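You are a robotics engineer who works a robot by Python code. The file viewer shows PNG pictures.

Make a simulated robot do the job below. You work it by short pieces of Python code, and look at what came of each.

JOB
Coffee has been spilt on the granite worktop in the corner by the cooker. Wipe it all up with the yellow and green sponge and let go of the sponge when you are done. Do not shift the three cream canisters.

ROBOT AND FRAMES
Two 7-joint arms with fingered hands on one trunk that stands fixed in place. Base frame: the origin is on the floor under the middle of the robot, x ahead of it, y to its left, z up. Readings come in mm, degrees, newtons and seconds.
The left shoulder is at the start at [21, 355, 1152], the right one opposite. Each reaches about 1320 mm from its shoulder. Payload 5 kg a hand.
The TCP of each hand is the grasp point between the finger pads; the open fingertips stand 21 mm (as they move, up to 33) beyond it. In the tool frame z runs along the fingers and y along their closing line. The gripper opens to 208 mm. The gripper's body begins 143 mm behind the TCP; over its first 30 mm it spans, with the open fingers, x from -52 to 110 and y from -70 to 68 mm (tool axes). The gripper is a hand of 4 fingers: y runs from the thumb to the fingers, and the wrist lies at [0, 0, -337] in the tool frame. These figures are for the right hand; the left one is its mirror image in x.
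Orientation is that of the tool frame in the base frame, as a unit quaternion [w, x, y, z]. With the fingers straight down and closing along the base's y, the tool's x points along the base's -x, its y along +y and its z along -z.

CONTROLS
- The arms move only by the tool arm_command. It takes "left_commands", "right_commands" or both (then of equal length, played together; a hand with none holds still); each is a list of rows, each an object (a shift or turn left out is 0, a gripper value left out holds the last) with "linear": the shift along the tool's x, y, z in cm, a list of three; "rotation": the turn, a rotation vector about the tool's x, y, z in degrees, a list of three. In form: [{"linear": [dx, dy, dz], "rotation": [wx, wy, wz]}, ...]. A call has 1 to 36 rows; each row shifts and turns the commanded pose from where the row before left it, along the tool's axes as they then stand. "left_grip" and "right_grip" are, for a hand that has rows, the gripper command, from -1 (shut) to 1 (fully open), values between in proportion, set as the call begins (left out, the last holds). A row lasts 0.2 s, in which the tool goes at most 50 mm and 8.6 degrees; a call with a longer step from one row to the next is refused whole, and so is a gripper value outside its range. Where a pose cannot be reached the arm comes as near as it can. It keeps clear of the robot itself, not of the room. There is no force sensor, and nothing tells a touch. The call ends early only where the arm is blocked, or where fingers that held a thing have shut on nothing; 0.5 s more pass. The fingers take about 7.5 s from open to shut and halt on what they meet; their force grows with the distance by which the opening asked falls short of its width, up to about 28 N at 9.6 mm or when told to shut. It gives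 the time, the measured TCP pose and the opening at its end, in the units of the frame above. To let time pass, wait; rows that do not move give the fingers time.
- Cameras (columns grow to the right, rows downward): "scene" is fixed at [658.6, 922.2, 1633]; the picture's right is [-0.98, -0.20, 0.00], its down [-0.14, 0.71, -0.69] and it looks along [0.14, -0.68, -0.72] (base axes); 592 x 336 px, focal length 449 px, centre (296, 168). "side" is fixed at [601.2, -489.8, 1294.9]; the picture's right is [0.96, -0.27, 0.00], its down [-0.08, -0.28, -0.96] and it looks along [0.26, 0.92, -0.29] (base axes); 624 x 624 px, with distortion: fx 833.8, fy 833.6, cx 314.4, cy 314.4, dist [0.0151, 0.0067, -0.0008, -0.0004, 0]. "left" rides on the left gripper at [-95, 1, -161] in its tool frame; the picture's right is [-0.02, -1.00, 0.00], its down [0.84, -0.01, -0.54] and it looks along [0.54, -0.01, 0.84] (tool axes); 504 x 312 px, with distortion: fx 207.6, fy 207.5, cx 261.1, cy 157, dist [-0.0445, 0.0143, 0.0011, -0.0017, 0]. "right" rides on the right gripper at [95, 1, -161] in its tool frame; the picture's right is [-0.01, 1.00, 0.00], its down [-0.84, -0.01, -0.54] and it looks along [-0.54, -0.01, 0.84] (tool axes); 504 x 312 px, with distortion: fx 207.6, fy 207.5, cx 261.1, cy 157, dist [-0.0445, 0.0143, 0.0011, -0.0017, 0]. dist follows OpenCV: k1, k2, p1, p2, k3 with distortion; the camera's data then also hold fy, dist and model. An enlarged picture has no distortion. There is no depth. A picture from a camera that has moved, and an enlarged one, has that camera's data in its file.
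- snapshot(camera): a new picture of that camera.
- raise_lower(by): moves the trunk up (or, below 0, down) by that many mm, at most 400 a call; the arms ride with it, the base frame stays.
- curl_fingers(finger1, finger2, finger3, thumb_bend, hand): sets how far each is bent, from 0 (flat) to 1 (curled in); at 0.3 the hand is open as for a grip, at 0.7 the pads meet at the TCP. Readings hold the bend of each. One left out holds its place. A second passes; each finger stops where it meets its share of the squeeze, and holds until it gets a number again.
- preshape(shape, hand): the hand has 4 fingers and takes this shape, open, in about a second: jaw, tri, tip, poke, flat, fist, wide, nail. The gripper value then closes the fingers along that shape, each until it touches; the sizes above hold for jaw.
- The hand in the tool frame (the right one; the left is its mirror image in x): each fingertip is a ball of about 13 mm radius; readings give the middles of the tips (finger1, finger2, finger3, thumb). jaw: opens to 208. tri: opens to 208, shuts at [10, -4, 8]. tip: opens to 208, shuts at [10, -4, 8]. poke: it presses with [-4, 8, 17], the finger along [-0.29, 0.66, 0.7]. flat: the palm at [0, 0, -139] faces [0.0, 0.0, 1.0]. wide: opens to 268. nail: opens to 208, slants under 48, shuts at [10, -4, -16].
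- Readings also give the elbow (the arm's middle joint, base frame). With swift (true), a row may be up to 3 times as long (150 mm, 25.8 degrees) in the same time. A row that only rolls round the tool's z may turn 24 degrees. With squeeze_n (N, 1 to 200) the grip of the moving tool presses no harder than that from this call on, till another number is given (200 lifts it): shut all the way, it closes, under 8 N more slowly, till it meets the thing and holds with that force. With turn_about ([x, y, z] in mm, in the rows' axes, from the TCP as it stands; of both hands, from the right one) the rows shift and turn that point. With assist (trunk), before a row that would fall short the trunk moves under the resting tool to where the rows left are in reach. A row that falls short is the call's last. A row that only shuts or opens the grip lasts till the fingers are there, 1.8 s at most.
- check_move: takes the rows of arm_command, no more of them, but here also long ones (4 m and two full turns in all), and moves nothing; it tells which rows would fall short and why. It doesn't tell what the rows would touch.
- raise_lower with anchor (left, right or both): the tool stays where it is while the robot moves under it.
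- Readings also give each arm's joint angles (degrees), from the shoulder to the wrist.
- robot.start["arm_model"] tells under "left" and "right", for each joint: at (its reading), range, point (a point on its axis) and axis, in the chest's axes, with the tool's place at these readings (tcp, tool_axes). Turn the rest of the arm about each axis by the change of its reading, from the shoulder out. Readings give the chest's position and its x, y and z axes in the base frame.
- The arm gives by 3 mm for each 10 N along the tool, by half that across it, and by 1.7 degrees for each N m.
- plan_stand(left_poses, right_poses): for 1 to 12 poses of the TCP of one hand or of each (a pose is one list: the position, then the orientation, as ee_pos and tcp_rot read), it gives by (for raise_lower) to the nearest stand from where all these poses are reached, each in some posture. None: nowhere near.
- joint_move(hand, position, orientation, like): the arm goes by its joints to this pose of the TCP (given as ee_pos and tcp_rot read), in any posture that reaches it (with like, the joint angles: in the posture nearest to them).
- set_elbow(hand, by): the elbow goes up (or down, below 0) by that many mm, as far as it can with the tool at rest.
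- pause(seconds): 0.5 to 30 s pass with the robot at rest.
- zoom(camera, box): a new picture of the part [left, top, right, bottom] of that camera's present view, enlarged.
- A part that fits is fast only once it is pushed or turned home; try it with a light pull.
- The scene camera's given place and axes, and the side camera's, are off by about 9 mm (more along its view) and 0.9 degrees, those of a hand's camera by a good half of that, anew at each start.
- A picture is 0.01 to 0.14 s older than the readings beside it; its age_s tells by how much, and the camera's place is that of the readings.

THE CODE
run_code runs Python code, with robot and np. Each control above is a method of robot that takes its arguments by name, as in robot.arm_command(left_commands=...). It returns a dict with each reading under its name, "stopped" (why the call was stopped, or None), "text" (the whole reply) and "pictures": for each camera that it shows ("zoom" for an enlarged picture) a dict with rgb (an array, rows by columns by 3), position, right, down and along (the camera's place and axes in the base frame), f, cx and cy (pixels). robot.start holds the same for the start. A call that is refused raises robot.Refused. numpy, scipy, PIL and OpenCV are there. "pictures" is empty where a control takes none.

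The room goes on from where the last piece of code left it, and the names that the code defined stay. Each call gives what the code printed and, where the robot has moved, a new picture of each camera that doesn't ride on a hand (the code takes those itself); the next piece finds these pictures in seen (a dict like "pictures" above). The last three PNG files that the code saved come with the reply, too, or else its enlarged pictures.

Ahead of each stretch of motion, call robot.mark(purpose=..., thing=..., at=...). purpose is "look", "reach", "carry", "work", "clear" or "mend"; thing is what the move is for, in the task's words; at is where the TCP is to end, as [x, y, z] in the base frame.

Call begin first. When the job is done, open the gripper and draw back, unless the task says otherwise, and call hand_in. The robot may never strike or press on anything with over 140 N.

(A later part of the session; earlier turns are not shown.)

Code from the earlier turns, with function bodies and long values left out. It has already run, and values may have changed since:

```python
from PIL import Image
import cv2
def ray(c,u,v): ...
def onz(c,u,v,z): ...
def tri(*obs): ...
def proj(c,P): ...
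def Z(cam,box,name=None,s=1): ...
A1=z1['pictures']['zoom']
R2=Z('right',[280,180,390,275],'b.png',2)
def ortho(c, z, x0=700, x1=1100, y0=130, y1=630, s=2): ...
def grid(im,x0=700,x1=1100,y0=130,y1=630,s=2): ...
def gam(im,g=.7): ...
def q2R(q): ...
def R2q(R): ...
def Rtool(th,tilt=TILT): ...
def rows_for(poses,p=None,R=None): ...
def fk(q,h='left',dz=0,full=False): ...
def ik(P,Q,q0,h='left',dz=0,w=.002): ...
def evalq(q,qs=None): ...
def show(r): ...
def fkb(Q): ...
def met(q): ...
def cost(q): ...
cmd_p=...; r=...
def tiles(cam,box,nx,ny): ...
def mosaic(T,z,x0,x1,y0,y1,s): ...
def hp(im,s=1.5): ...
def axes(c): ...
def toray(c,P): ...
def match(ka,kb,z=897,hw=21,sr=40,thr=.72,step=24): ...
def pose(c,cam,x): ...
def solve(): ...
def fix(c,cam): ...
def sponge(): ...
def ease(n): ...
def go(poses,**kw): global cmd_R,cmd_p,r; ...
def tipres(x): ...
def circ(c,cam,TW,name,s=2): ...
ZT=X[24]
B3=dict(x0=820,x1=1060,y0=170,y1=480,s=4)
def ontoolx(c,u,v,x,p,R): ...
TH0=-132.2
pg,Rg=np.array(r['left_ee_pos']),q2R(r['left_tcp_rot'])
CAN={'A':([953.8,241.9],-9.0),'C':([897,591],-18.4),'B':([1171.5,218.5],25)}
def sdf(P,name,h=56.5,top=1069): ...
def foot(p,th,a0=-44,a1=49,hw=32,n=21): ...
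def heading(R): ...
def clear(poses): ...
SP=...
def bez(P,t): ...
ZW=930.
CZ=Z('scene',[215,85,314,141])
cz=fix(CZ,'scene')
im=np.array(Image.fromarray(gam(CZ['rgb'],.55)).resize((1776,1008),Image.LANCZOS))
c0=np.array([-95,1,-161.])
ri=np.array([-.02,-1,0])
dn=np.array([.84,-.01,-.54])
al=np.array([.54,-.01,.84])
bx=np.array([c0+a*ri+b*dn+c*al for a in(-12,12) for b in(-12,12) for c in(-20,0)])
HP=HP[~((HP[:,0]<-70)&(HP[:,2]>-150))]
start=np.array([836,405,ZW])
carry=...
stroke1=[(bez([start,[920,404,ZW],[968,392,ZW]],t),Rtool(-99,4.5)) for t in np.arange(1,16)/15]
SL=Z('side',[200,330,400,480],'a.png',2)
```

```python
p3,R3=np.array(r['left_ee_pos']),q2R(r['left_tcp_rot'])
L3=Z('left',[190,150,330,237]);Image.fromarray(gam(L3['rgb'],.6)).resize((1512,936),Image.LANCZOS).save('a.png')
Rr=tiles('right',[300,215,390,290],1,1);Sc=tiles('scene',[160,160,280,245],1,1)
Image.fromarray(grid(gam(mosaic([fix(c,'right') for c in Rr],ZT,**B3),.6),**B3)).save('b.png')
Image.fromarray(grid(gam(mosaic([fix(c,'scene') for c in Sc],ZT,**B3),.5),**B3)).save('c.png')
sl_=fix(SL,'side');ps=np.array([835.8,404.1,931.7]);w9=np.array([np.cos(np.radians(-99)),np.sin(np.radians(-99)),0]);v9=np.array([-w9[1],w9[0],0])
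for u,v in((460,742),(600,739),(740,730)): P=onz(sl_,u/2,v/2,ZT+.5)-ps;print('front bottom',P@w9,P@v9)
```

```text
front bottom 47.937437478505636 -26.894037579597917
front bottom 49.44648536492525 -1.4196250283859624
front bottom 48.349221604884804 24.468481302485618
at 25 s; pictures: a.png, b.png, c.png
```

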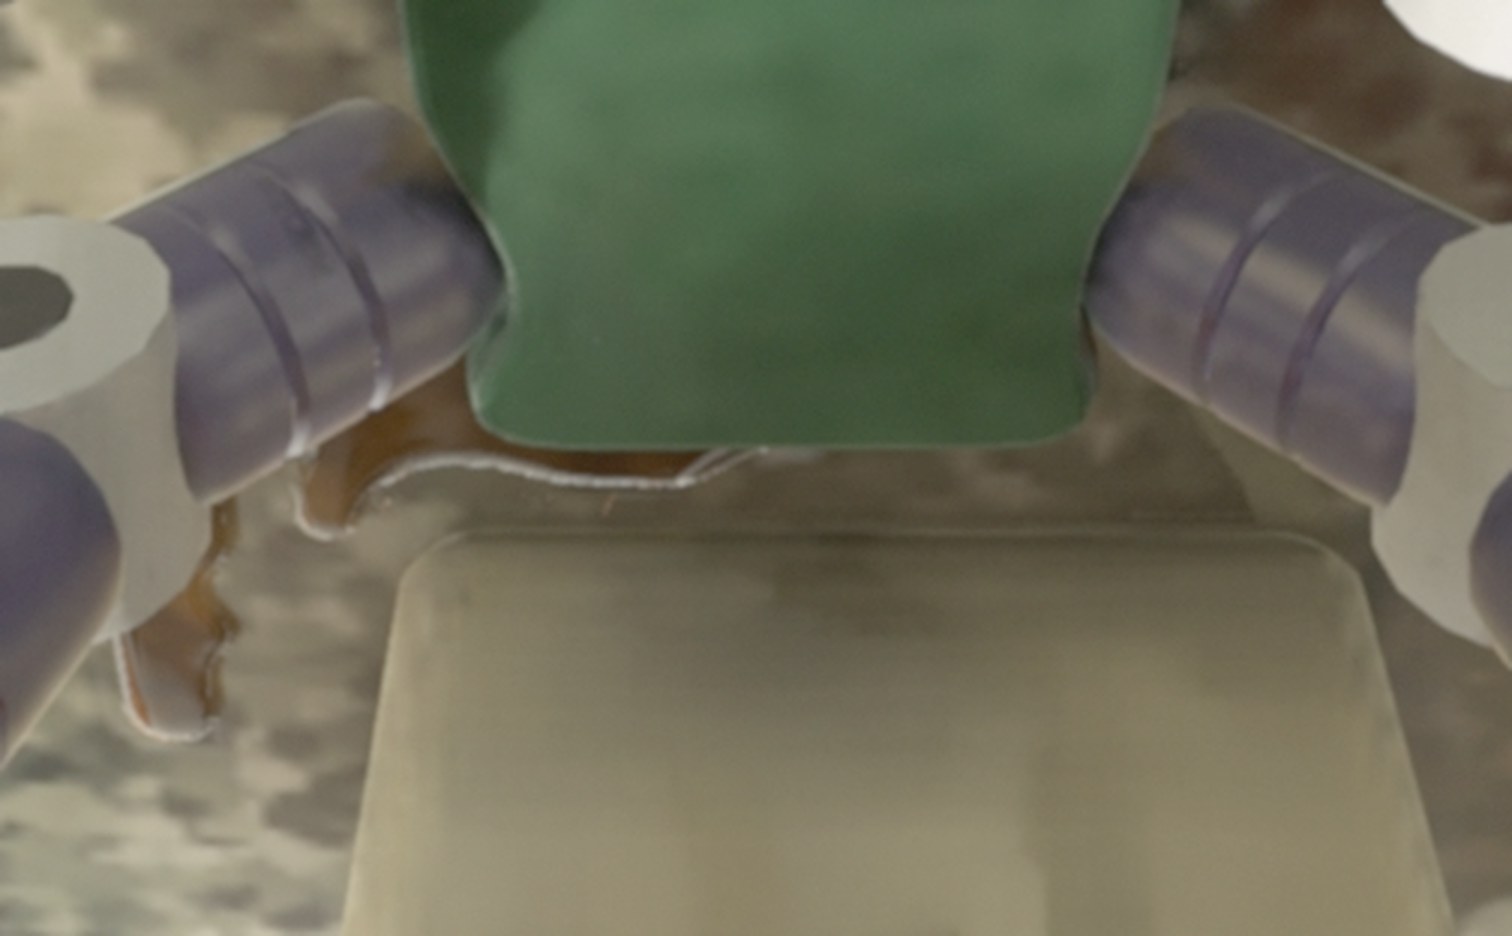

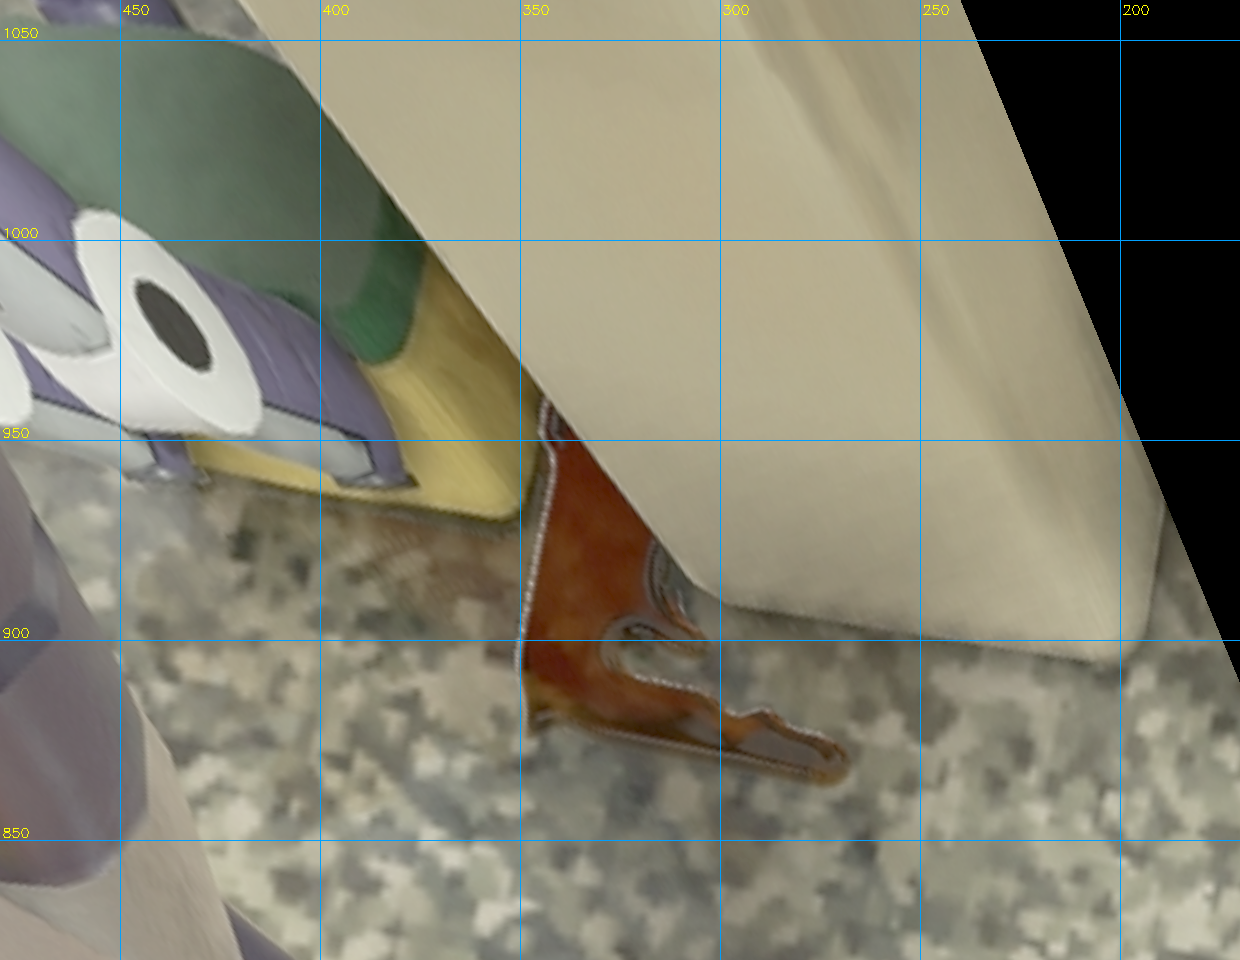

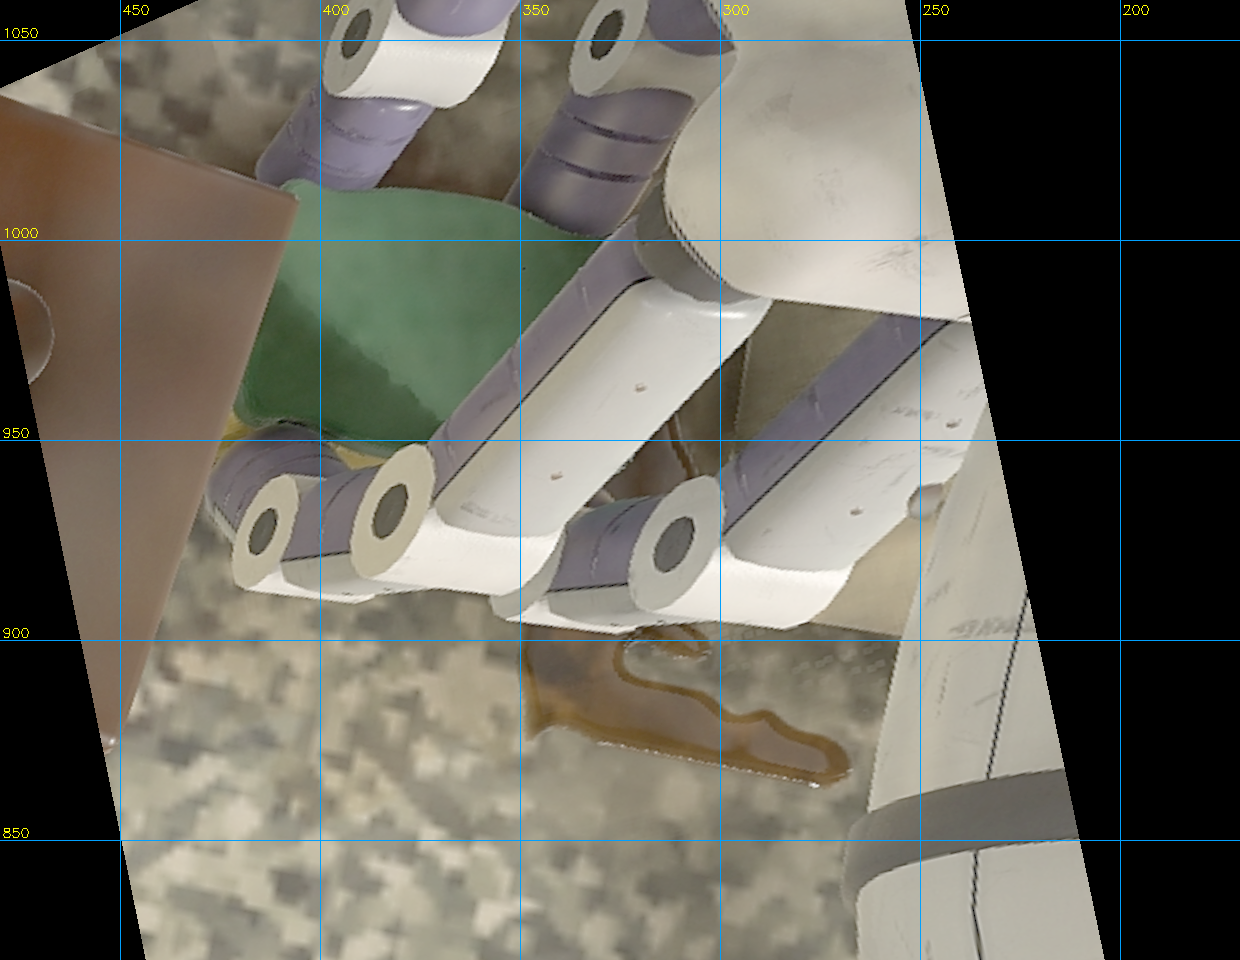

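```python
l3=fix(L3,'left')
for n,u,v in(('face',500,533),('face',900,533),('face',1250,533),('edge',685,487),('edge',560,486),('edge',450,467),('finger',330,537),('finger r',355,520),('tailtip',185,740)):
    P=onz(l3,u/3,v/3,ZT);print(n,P.round(1),((P-p3)@w9).round(1),((P-p3)@v9).round(1))
for u in (520,780,1040):
    P=onz(l3,u/3,445/3,931.5);print('sponge top front',((P-p3)@w9).round(1),((P-p3)@v9).round(1))
cA=np.array([*CAN['A'][0],0]);print('model face (55)',(cA-55*w9-p3)@w9)
Image.fromarray(grid(gam(mosaic([l3],ZT,**B3),.6),**B3)).save('a.png')
```

```text
face [920.5 303.4 900.9] 95.6 -32.6
face [967.2 296.4 900.9] 95.1 14.7
face [1008.1  290.3  900.9] 94.8 56.1
edge [943.4 308.  900.9] 87.4 -10.6
edge [929.1 310.3 900.9] 87.4 -25.1
edge [917.3 315.3 900.9] 84.3 -37.6
finger [900.5 305.7 900.9] 96.5 -52.7
finger r [904.1 308.1 900.9] 93.4 -49.4
tailtip [871.7 270.6 900.9] 135.6 -75.6
sponge top front 48.2 -24.8
sponge top front 48.0 -0.3
sponge top front 47.8 24.2
model face (55) 96.10219737930197
at 25 s; pictures: a.png
```

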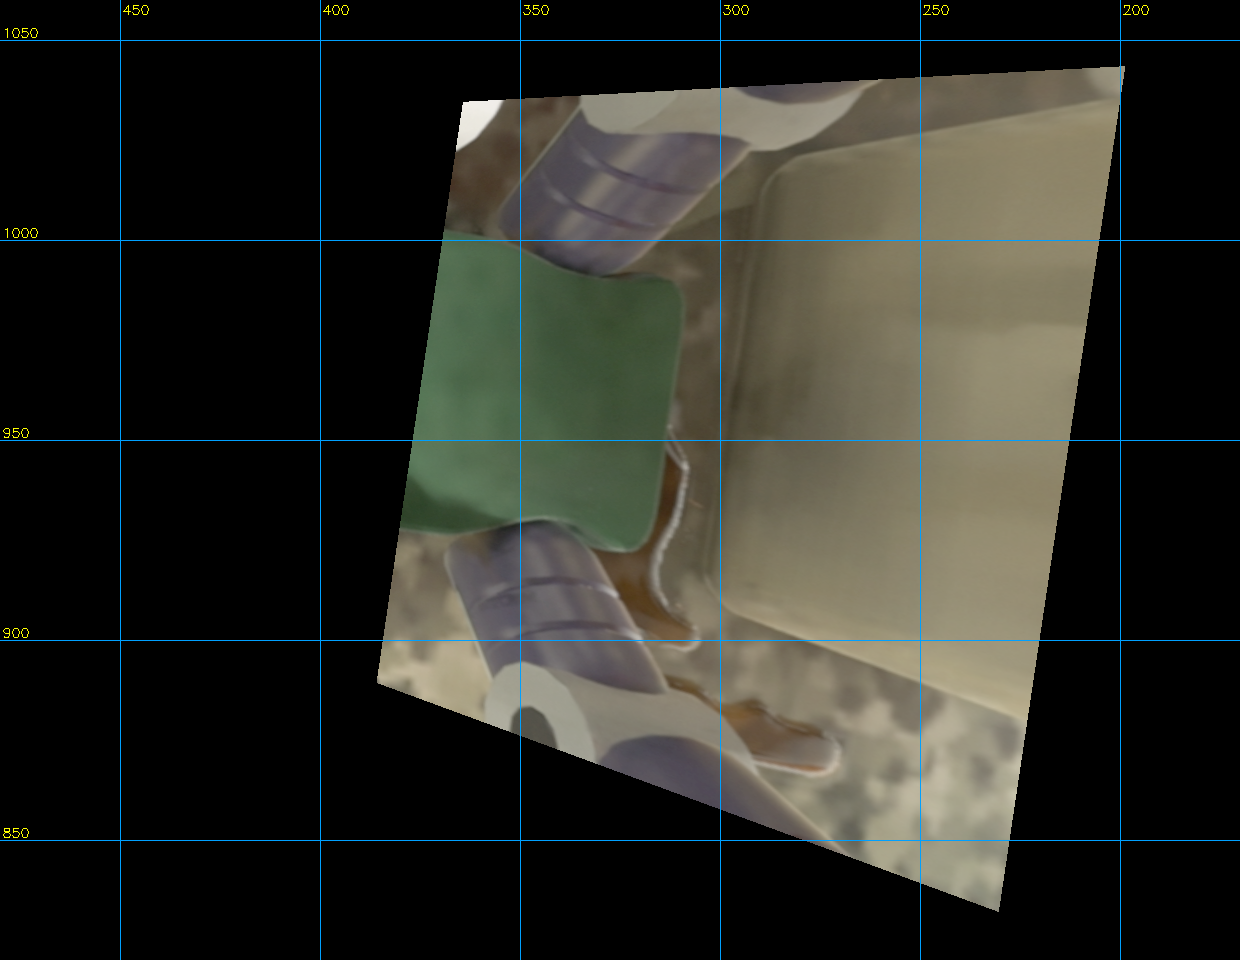

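```python
K=cA-56.3*w9-55.8*v9;print('K',K)
def wv(th):
    w=np.array([np.cos(np.radians(th)),np.sin(np.radians(th)),0]);return w,np.array([-w[1],w[0],0])
def at(th,gap,s,z=ZW,tilt=4.5):
    w,v=wv(th);return K-(49.5+gap)*w-s*v+[0,0,z],Rtool(th,tilt)
g0=(K-cmd_p)@w9-49.5;s0=(K-cmd_p)@v9;print(g0,s0)
GAP=3.6
st=[at(-99,*bez([[g0,s0],[g0-18,s0-12],[GAP,s0-14],[GAP,s0+2]],t)) for t in np.arange(1,8)/7]
st+=[at(-99,GAP,s) for s in np.linspace(s0+2,-8,6)[1:]]
ths=-99+84*(.5*ease(18)+.5*np.arange(1,19)/18);ss=np.interp(np.arange(1,19),[0,1,2,4,14,16,18],[-8,-3,0,3,9,13,21])
st+=[at(th,GAP-1.2*np.sin(np.radians(2*(th+99))),s) for th,s in zip(ths,ss)]
st+=[at(-15,g,s) for g,s in((4,28),(5,36),(7,44),(9,51),(11,56))]
cl=clear(st);print(len(st),cl[:,0],cl[:,1],cl.min(0))
ck=robot.check_move(left_commands=rows_for(st))['text'];print(ck)
if cl.min()>2.5 and ck.startswith('every'):
    robot.mark(purpose='work',thing='spilt coffee',at=st[-1][0].tolist())
    go(st)
    Z('side',[240,330,420,510],'a.png',2);Z('scene',[160,150,310,250],'b.png',2)
    L4=Z('left',[130,70,410,245]);Image.fromarray(gam(L4['rgb'],.6)).resize((1512,936),Image.LANCZOS).save('c.png')
```

```text
K [907.49425098 306.23589672   0.        ]
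44.67338932690143 -46.34436123391237
35 [41.3 33.3 25.6 18.9 13.6 10.1  8.8  8.8  8.8  8.8  8.8  8.8  8.9  8.6
  8.5  8.6  8.6  8.7  8.8  9.1  9.4  9.6  9.2  8.9  8.6  8.5  8.   8.
  8.7  9.   9.1  9.7 12.2 13.6 15.8] [38.  30.  22.3 15.4  9.9  6.2  4.9  4.9  4.9  4.9  4.9  4.9  4.8  4.7
  4.7  4.4  4.2  4.1  4.2  4.   3.8  3.7  3.7  3.8  4.   4.1  4.   4.1
  4.2  4.3  5.   6.2  9.  11.7 14.2] [ 8.   3.7 37.9 67.6]
every row is in reach
left fingertips at the last pose, as now bent (base frame): [[797.0, 237.0, 919.0], [853.0, 223.0, 923.0], [873.0, 297.0, 923.0], [817.0, 312.0, 919.0]]
{'stopped': None, 'time_s': 32.2, 'left_ee_pos': [834.8, 268.6, 930.9], 'left_tcp_rot': [0.003, 0.991, -0.129, 0.041], 'left_opening': 48.9, 'left_fingertips': [[-28.9, 39.0, 7.3], [29.0, 38.2, 8.5], [29.0, -39.7, 8.9], [-29.1, -39.1, 9.1]], 'left_joint angles': [94.7, 32.1, -83.9, 79.9, -90.5, 95.2, 123.0], 'left_elbow': [467.9, 593.9, 1190.8], 'chest position': [1.2, -0.6, 1151.9]}
err [0.2 0.8 0.9] [ 0.2  -0.27  0.18]
at 32 s; pictures: scene, side, a.png, b.png, c.png
```

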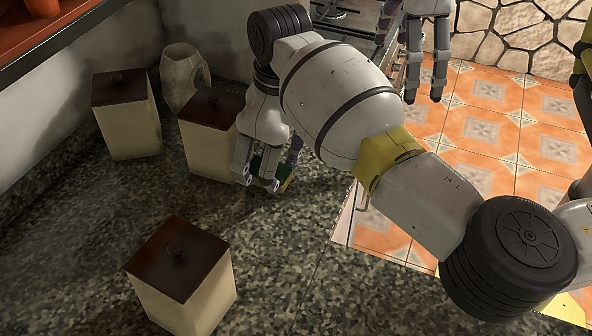

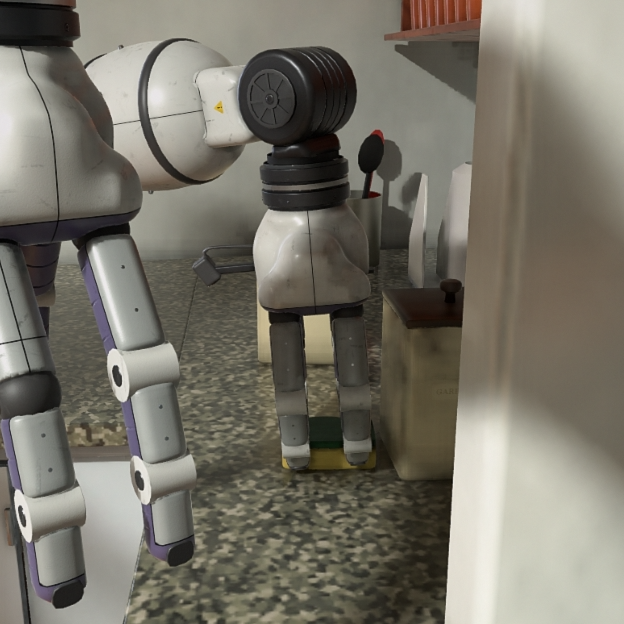

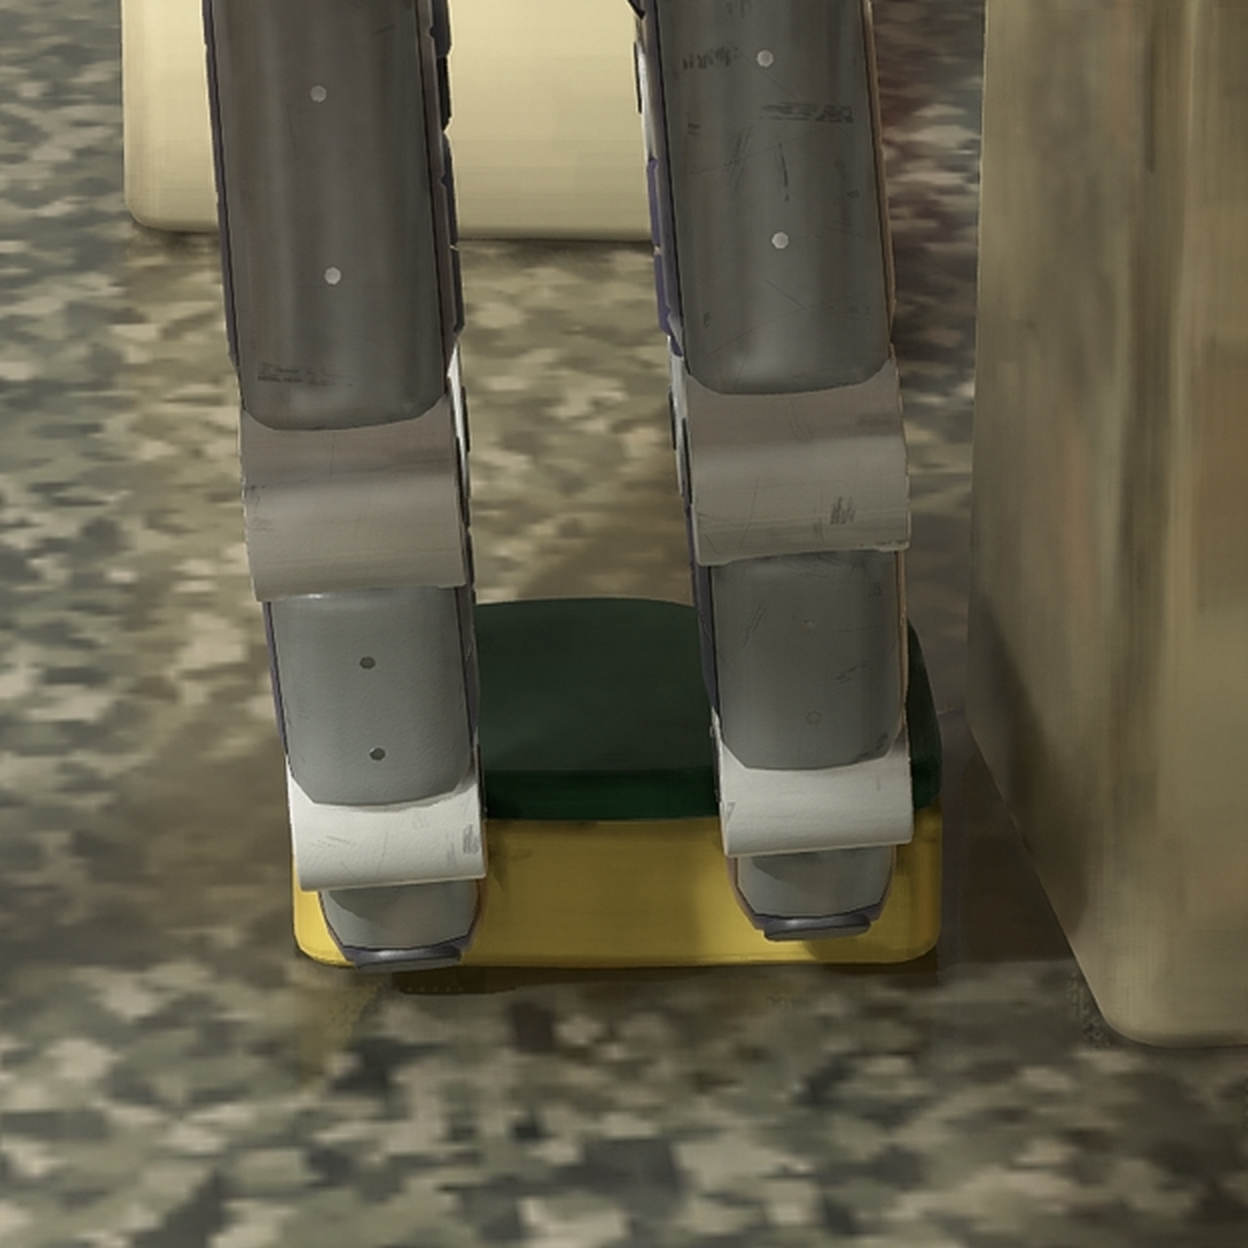

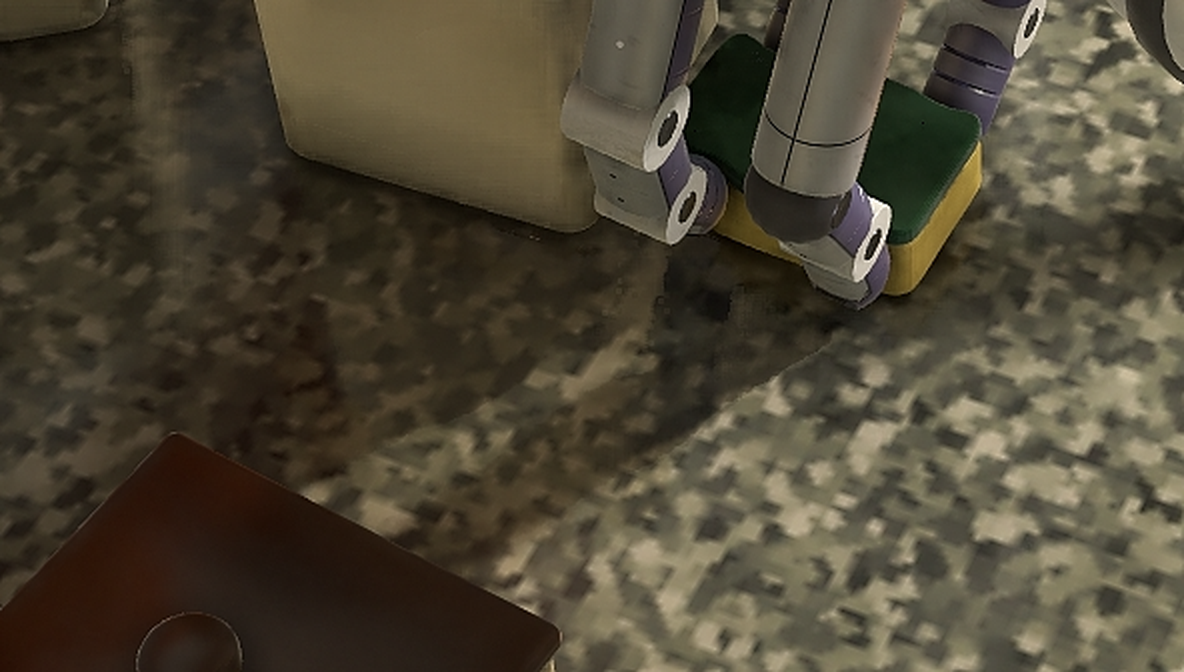

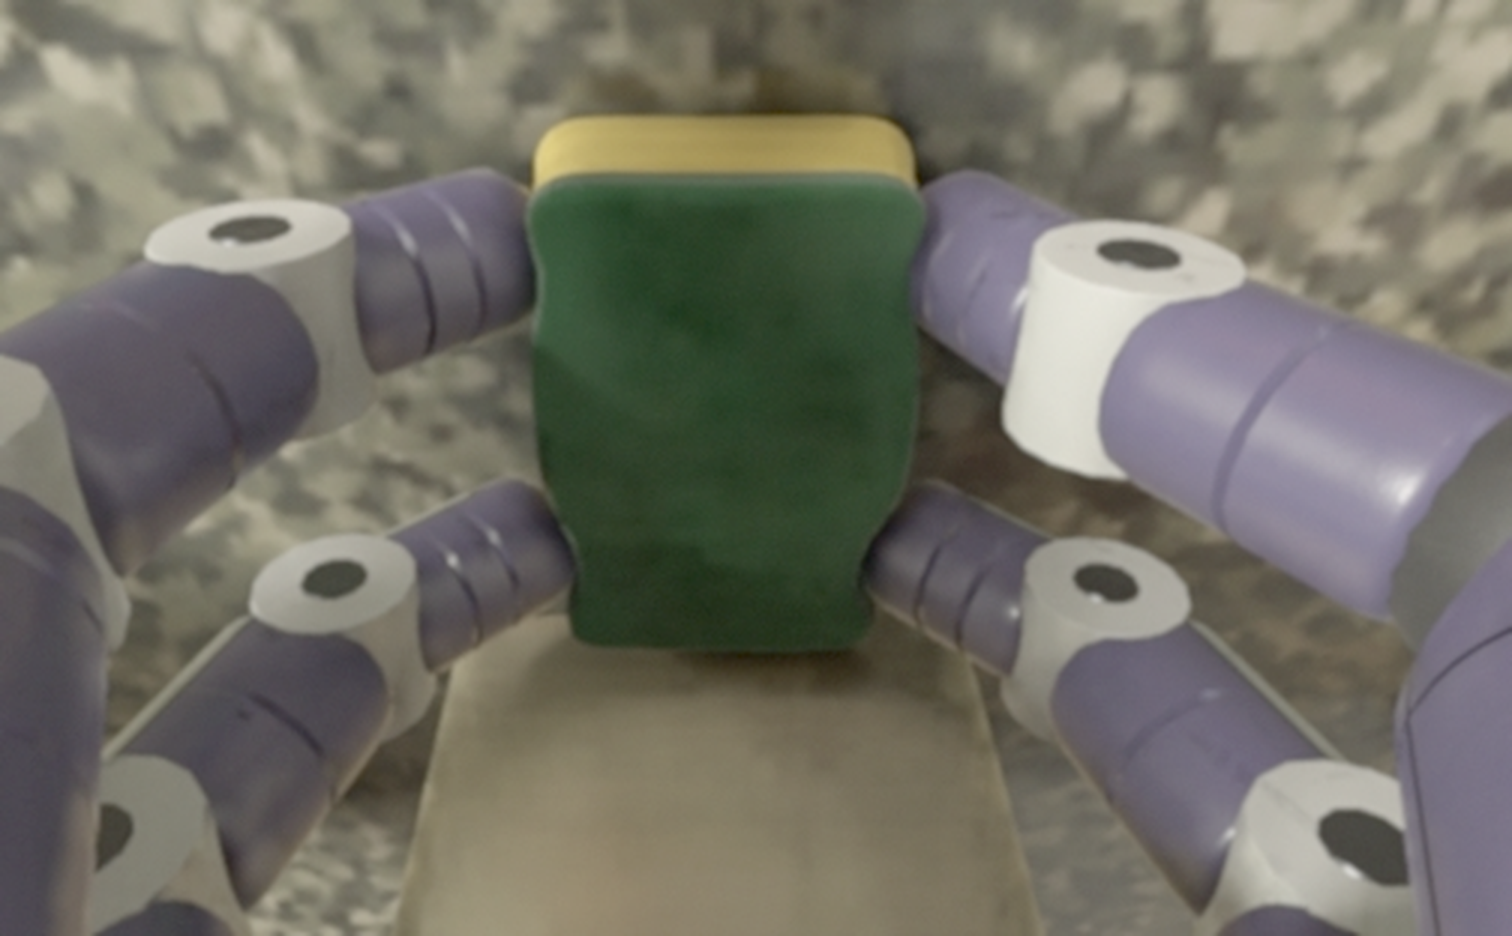

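```python
B4=dict(x0=780,x1=1100,y0=160,y1=520,s=3.5)
Ts=tiles('scene',[140,150,340,262],2,2);Tr=tiles('right',[280,190,400,290],1,2)
Image.fromarray(grid(gam(mosaic([fix(c,'scene') for c in Ts],ZT,**B4),.5),**B4)).save('a.png')
Image.fromarray(grid(gam(mosaic([fix(c,'right') for c in Tr],ZT,**B4),.6),**B4)).save('b.png')
W=Z('scene',[0,90,400,336]);Image.fromarray(gam(W['rgb'],.6)).resize((1480,840),Image.LANCZOS).save('c.png')
```

```text
at 32 s; pictures: a.png, b.png, c.png
```

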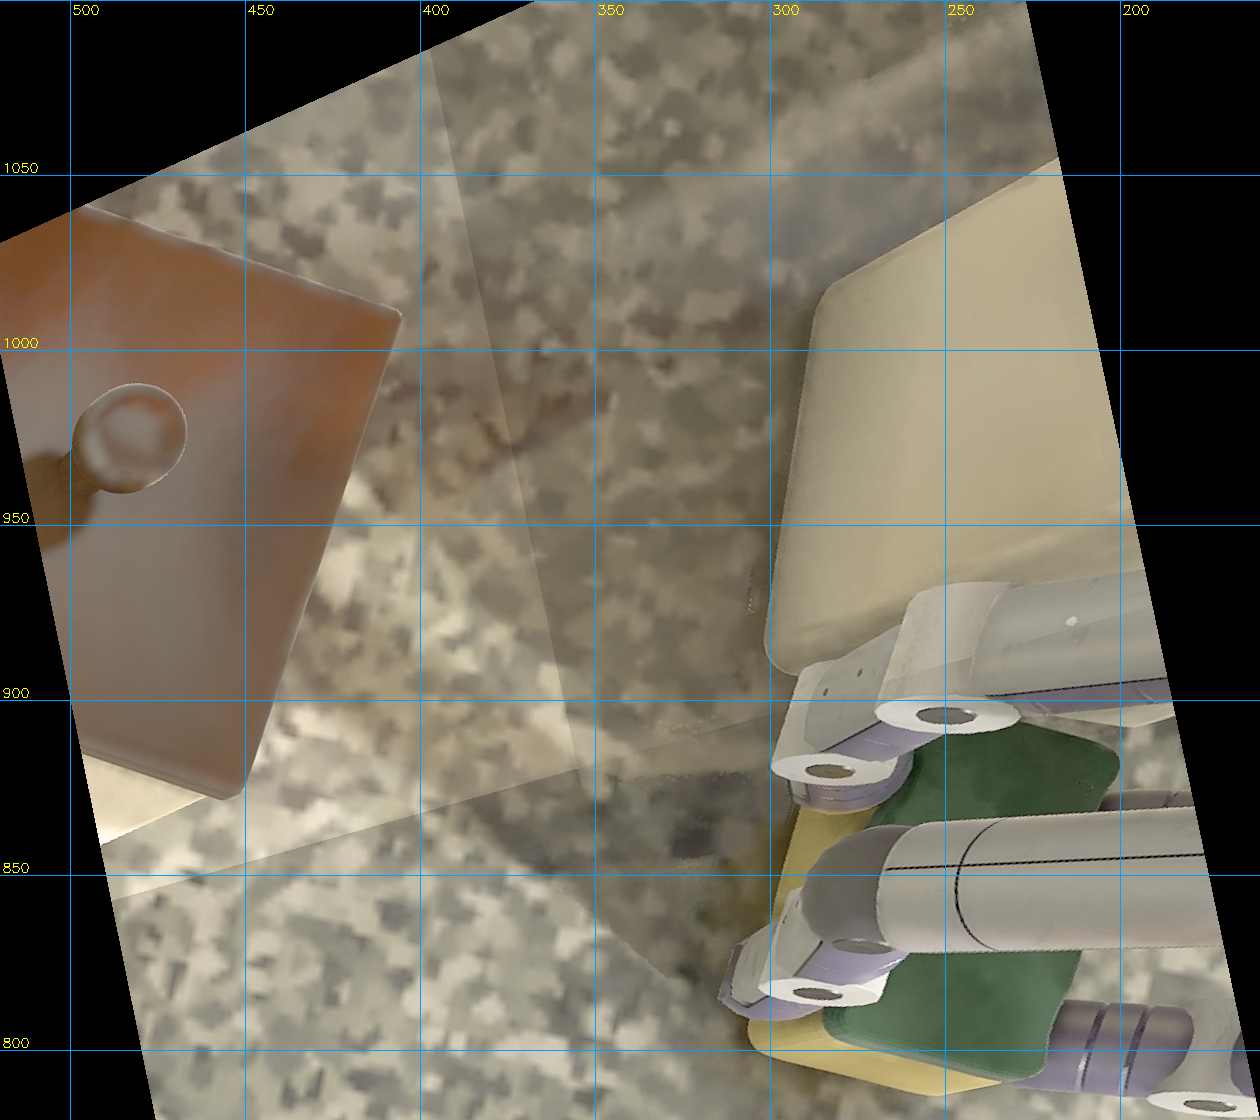

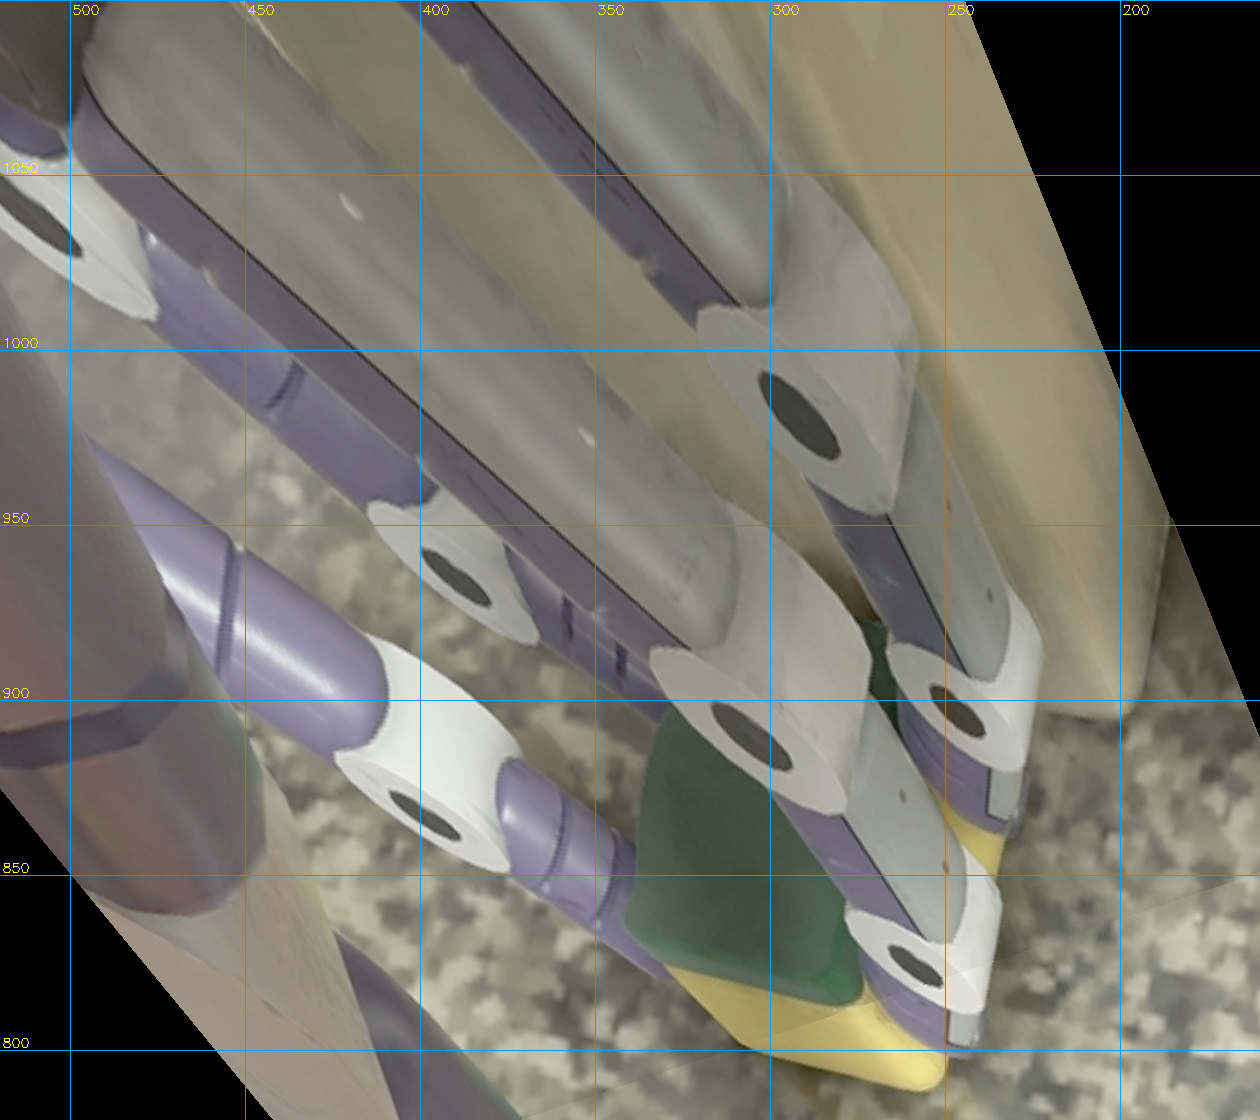

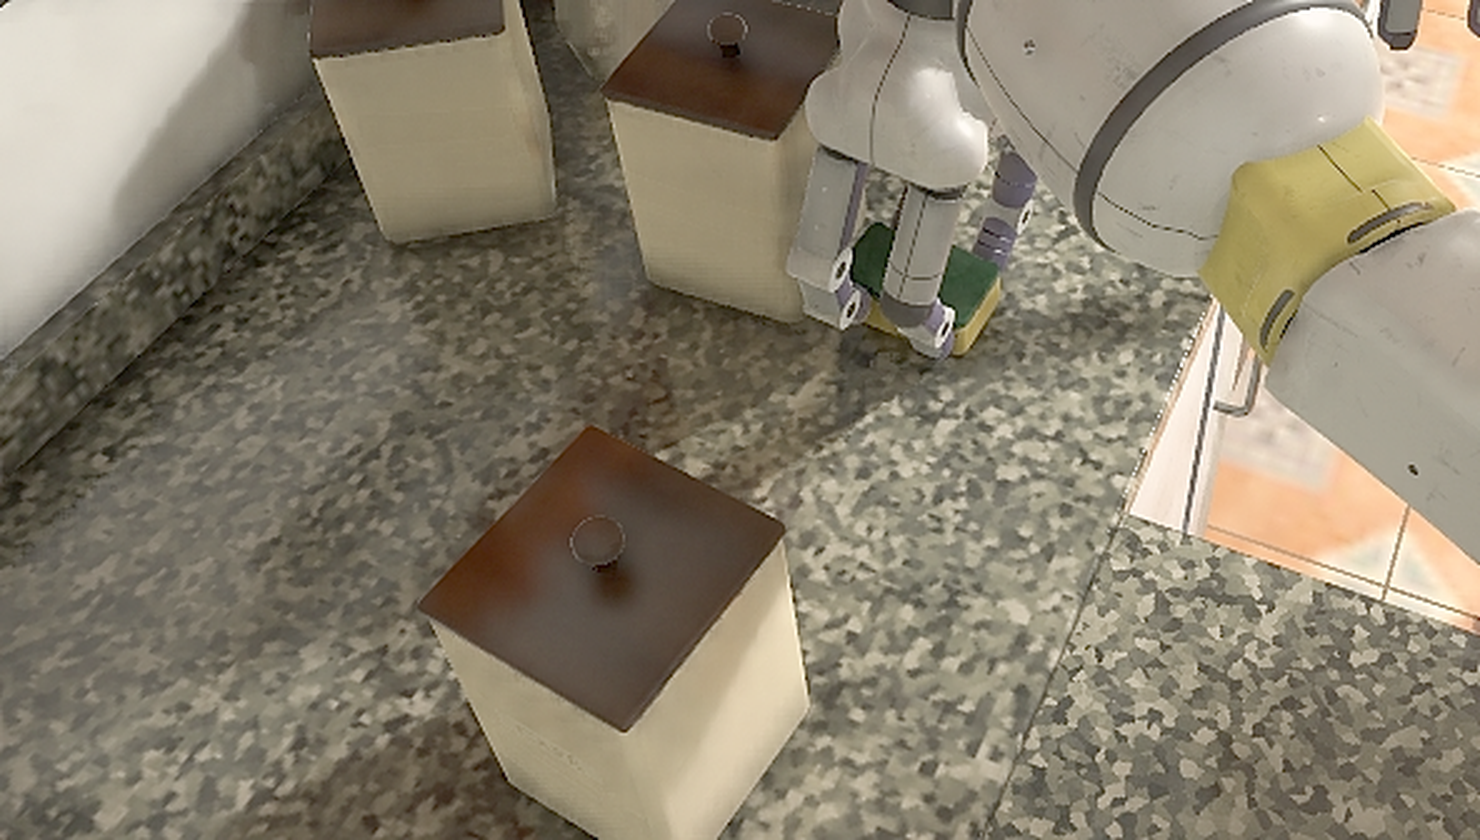

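```python
A1b=Z('scene',[150,120,350,260]);B1b=Z('side',[200,330,440,570])
def chroma(c,cam,box=B4,sg=3):
    m=mosaic([fix(c,cam)],ZT,**box).astype(np.float32)+2
    m=cv2.GaussianBlur(m,(0,0),sg*box['s']);q=np.log(m[...,0]/m[...,1])
    return grid(cv2.applyColorMap(np.clip((q+.05)/.35*255,0,255).astype(np.uint8),cv2.COLORMAP_TURBO)[...,::-1],**box)
B5=dict(B4,s=2)
Image.fromarray(np.hstack([chroma(A1,'scene',B5),chroma(A1b,'scene',B5)])).save('a.png')
Image.fromarray(np.vstack([gam(A1['rgb'],.6),gam(A1b['rgb'],.6)])).resize((1184,1344),Image.LANCZOS).save('b.png')
Lw=tiles('left',[300,0,504,312],1,2)
Image.fromarray(grid(gam(mosaic([fix(c,'left') for c in Lw],ZT,**B4),.6),**B4)).save('c.png')
```

```text
at 32 s; pictures: a.png, b.png, c.png
```

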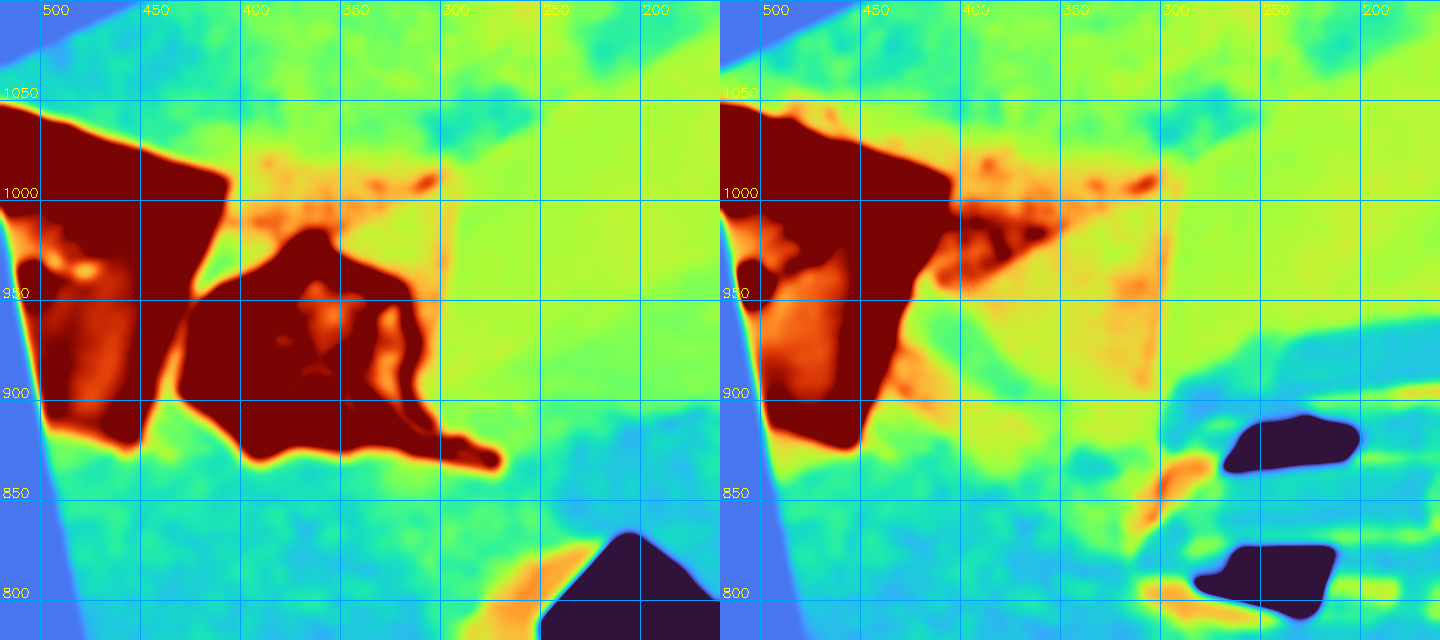

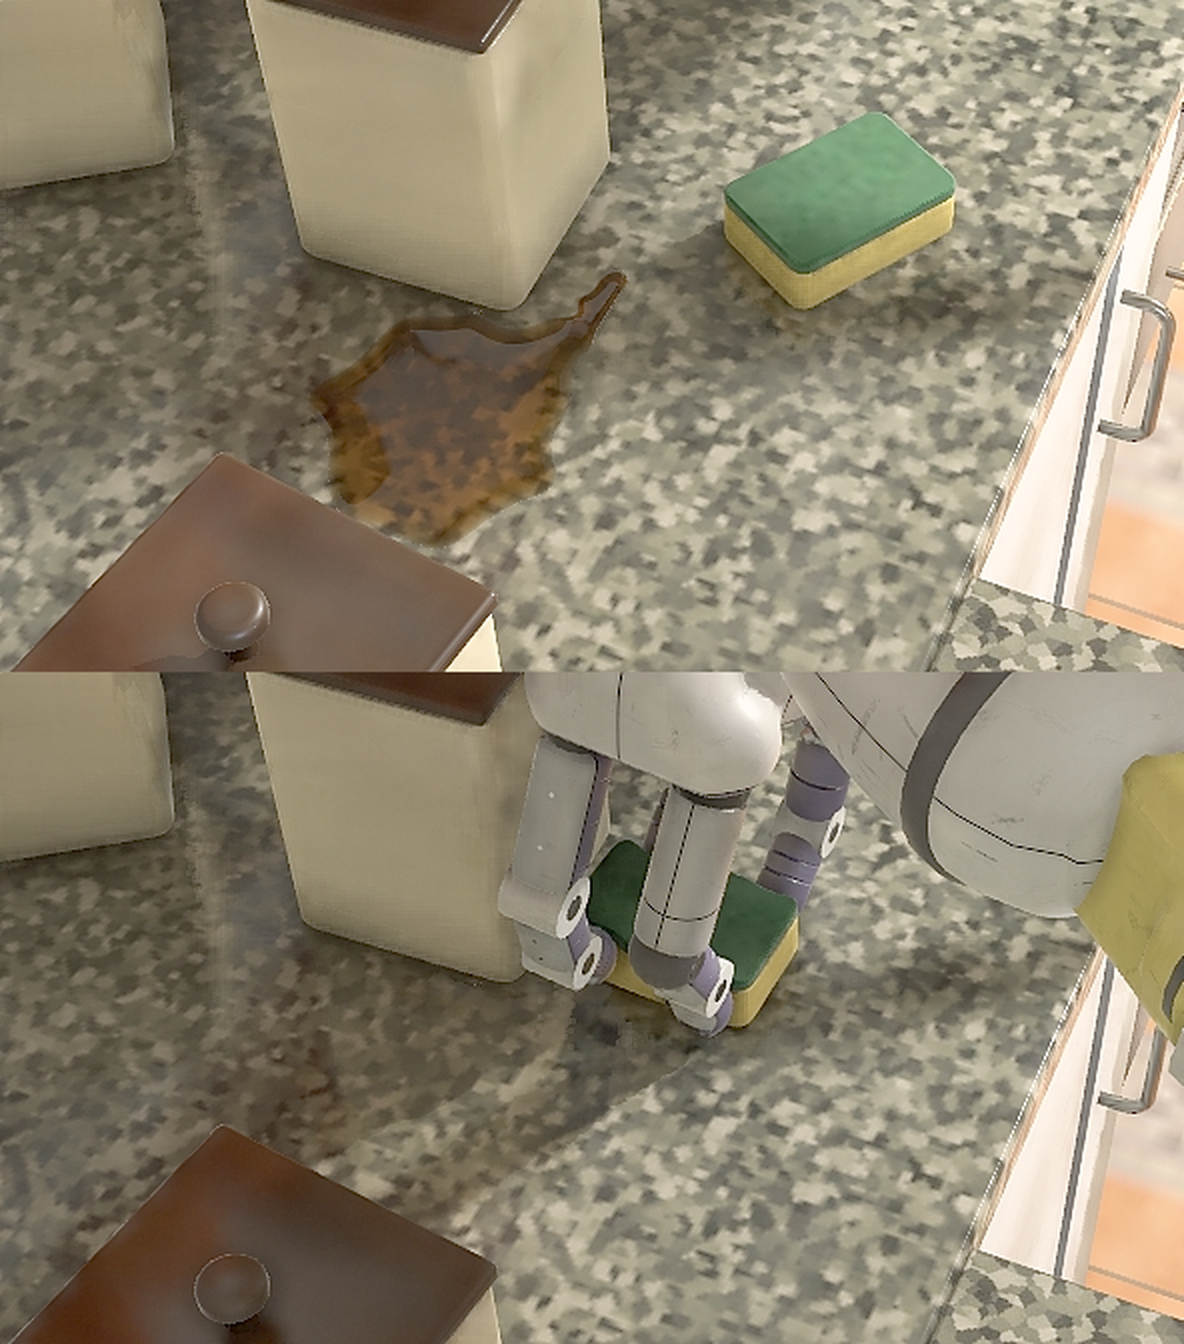

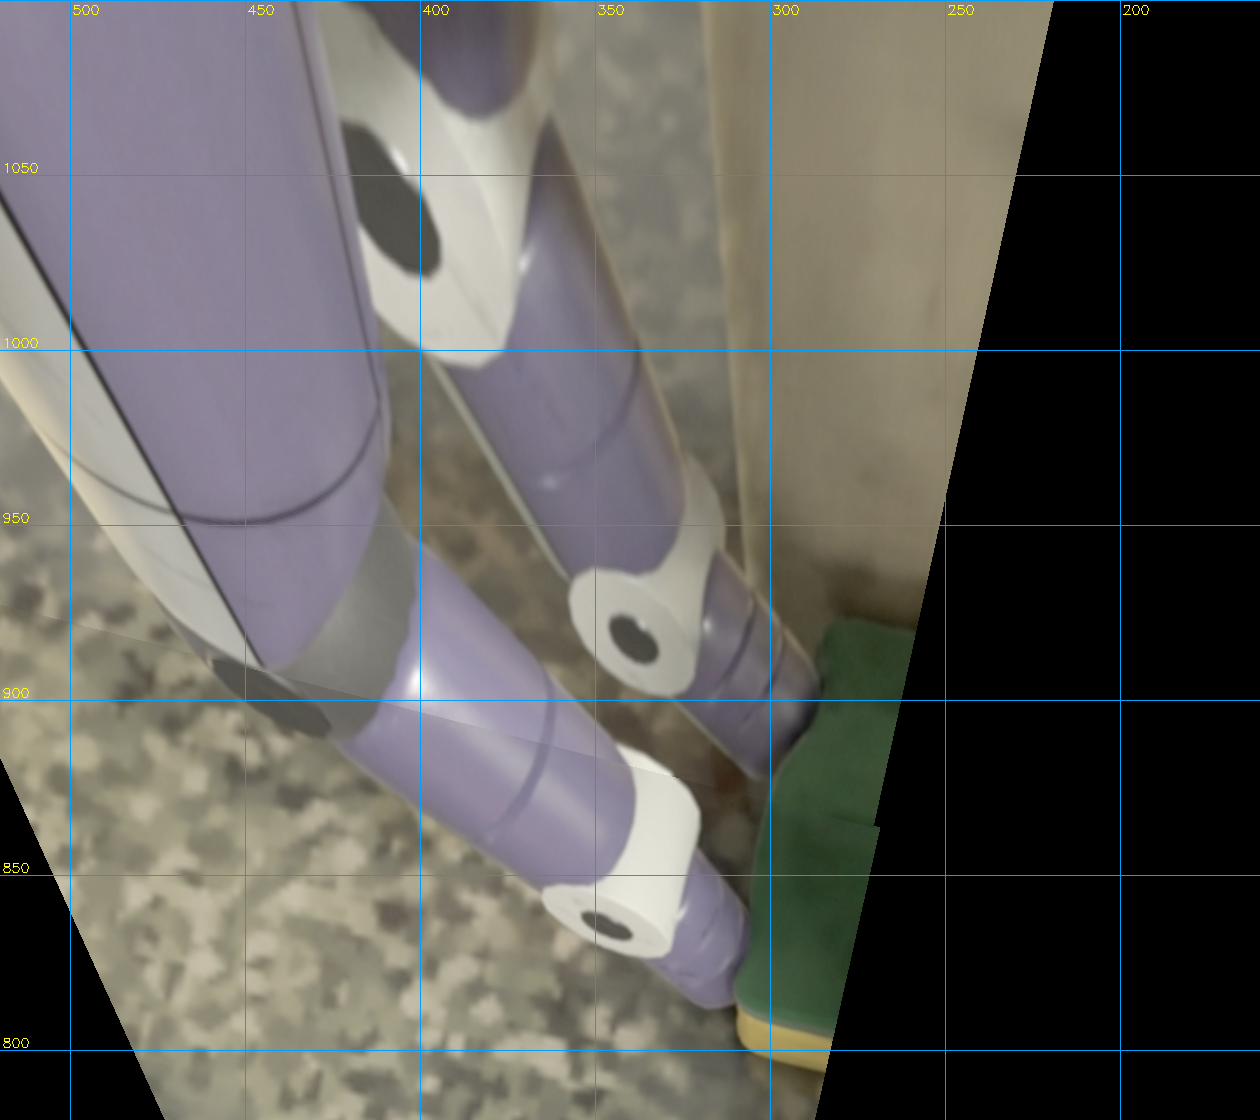

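```python
def chroma2(c,cam,box=B5,sg=3,lo_=-.03,hi_=.17):
    m=mosaic([fix(c,cam)],ZT,**box).astype(np.float32)+2
    m=cv2.GaussianBlur(m,(0,0),sg*box['s']);q=np.log(m[...,0]/m[...,1])
    im=grid(cv2.applyColorMap(np.clip((q-lo_)/(hi_-lo_)*255,0,255).astype(np.uint8),cv2.COLORMAP_TURBO)[...,::-1],**box)
    cv2.polylines(im,[np.c_[(box['y1']-SP[:,1])*box['s'],(box['x1']-SP[:,0])*box['s']].astype(np.int32)],True,(255,255,255),1);return im
Image.fromarray(np.hstack([chroma2(Rr[0],'right'),chroma2(Sc[0],'scene')])).save('a.png')
Image.fromarray(np.hstack([chroma2(R2,'right'),chroma2(Tr[1],'right')])).save('b.png')
Image.fromarray(gam(Sc[0]['rgb'],.7)).resize((1184,672),Image.LANCZOS).save('c.png')
```

```text
at 32 s; pictures: a.png, b.png, c.png
```

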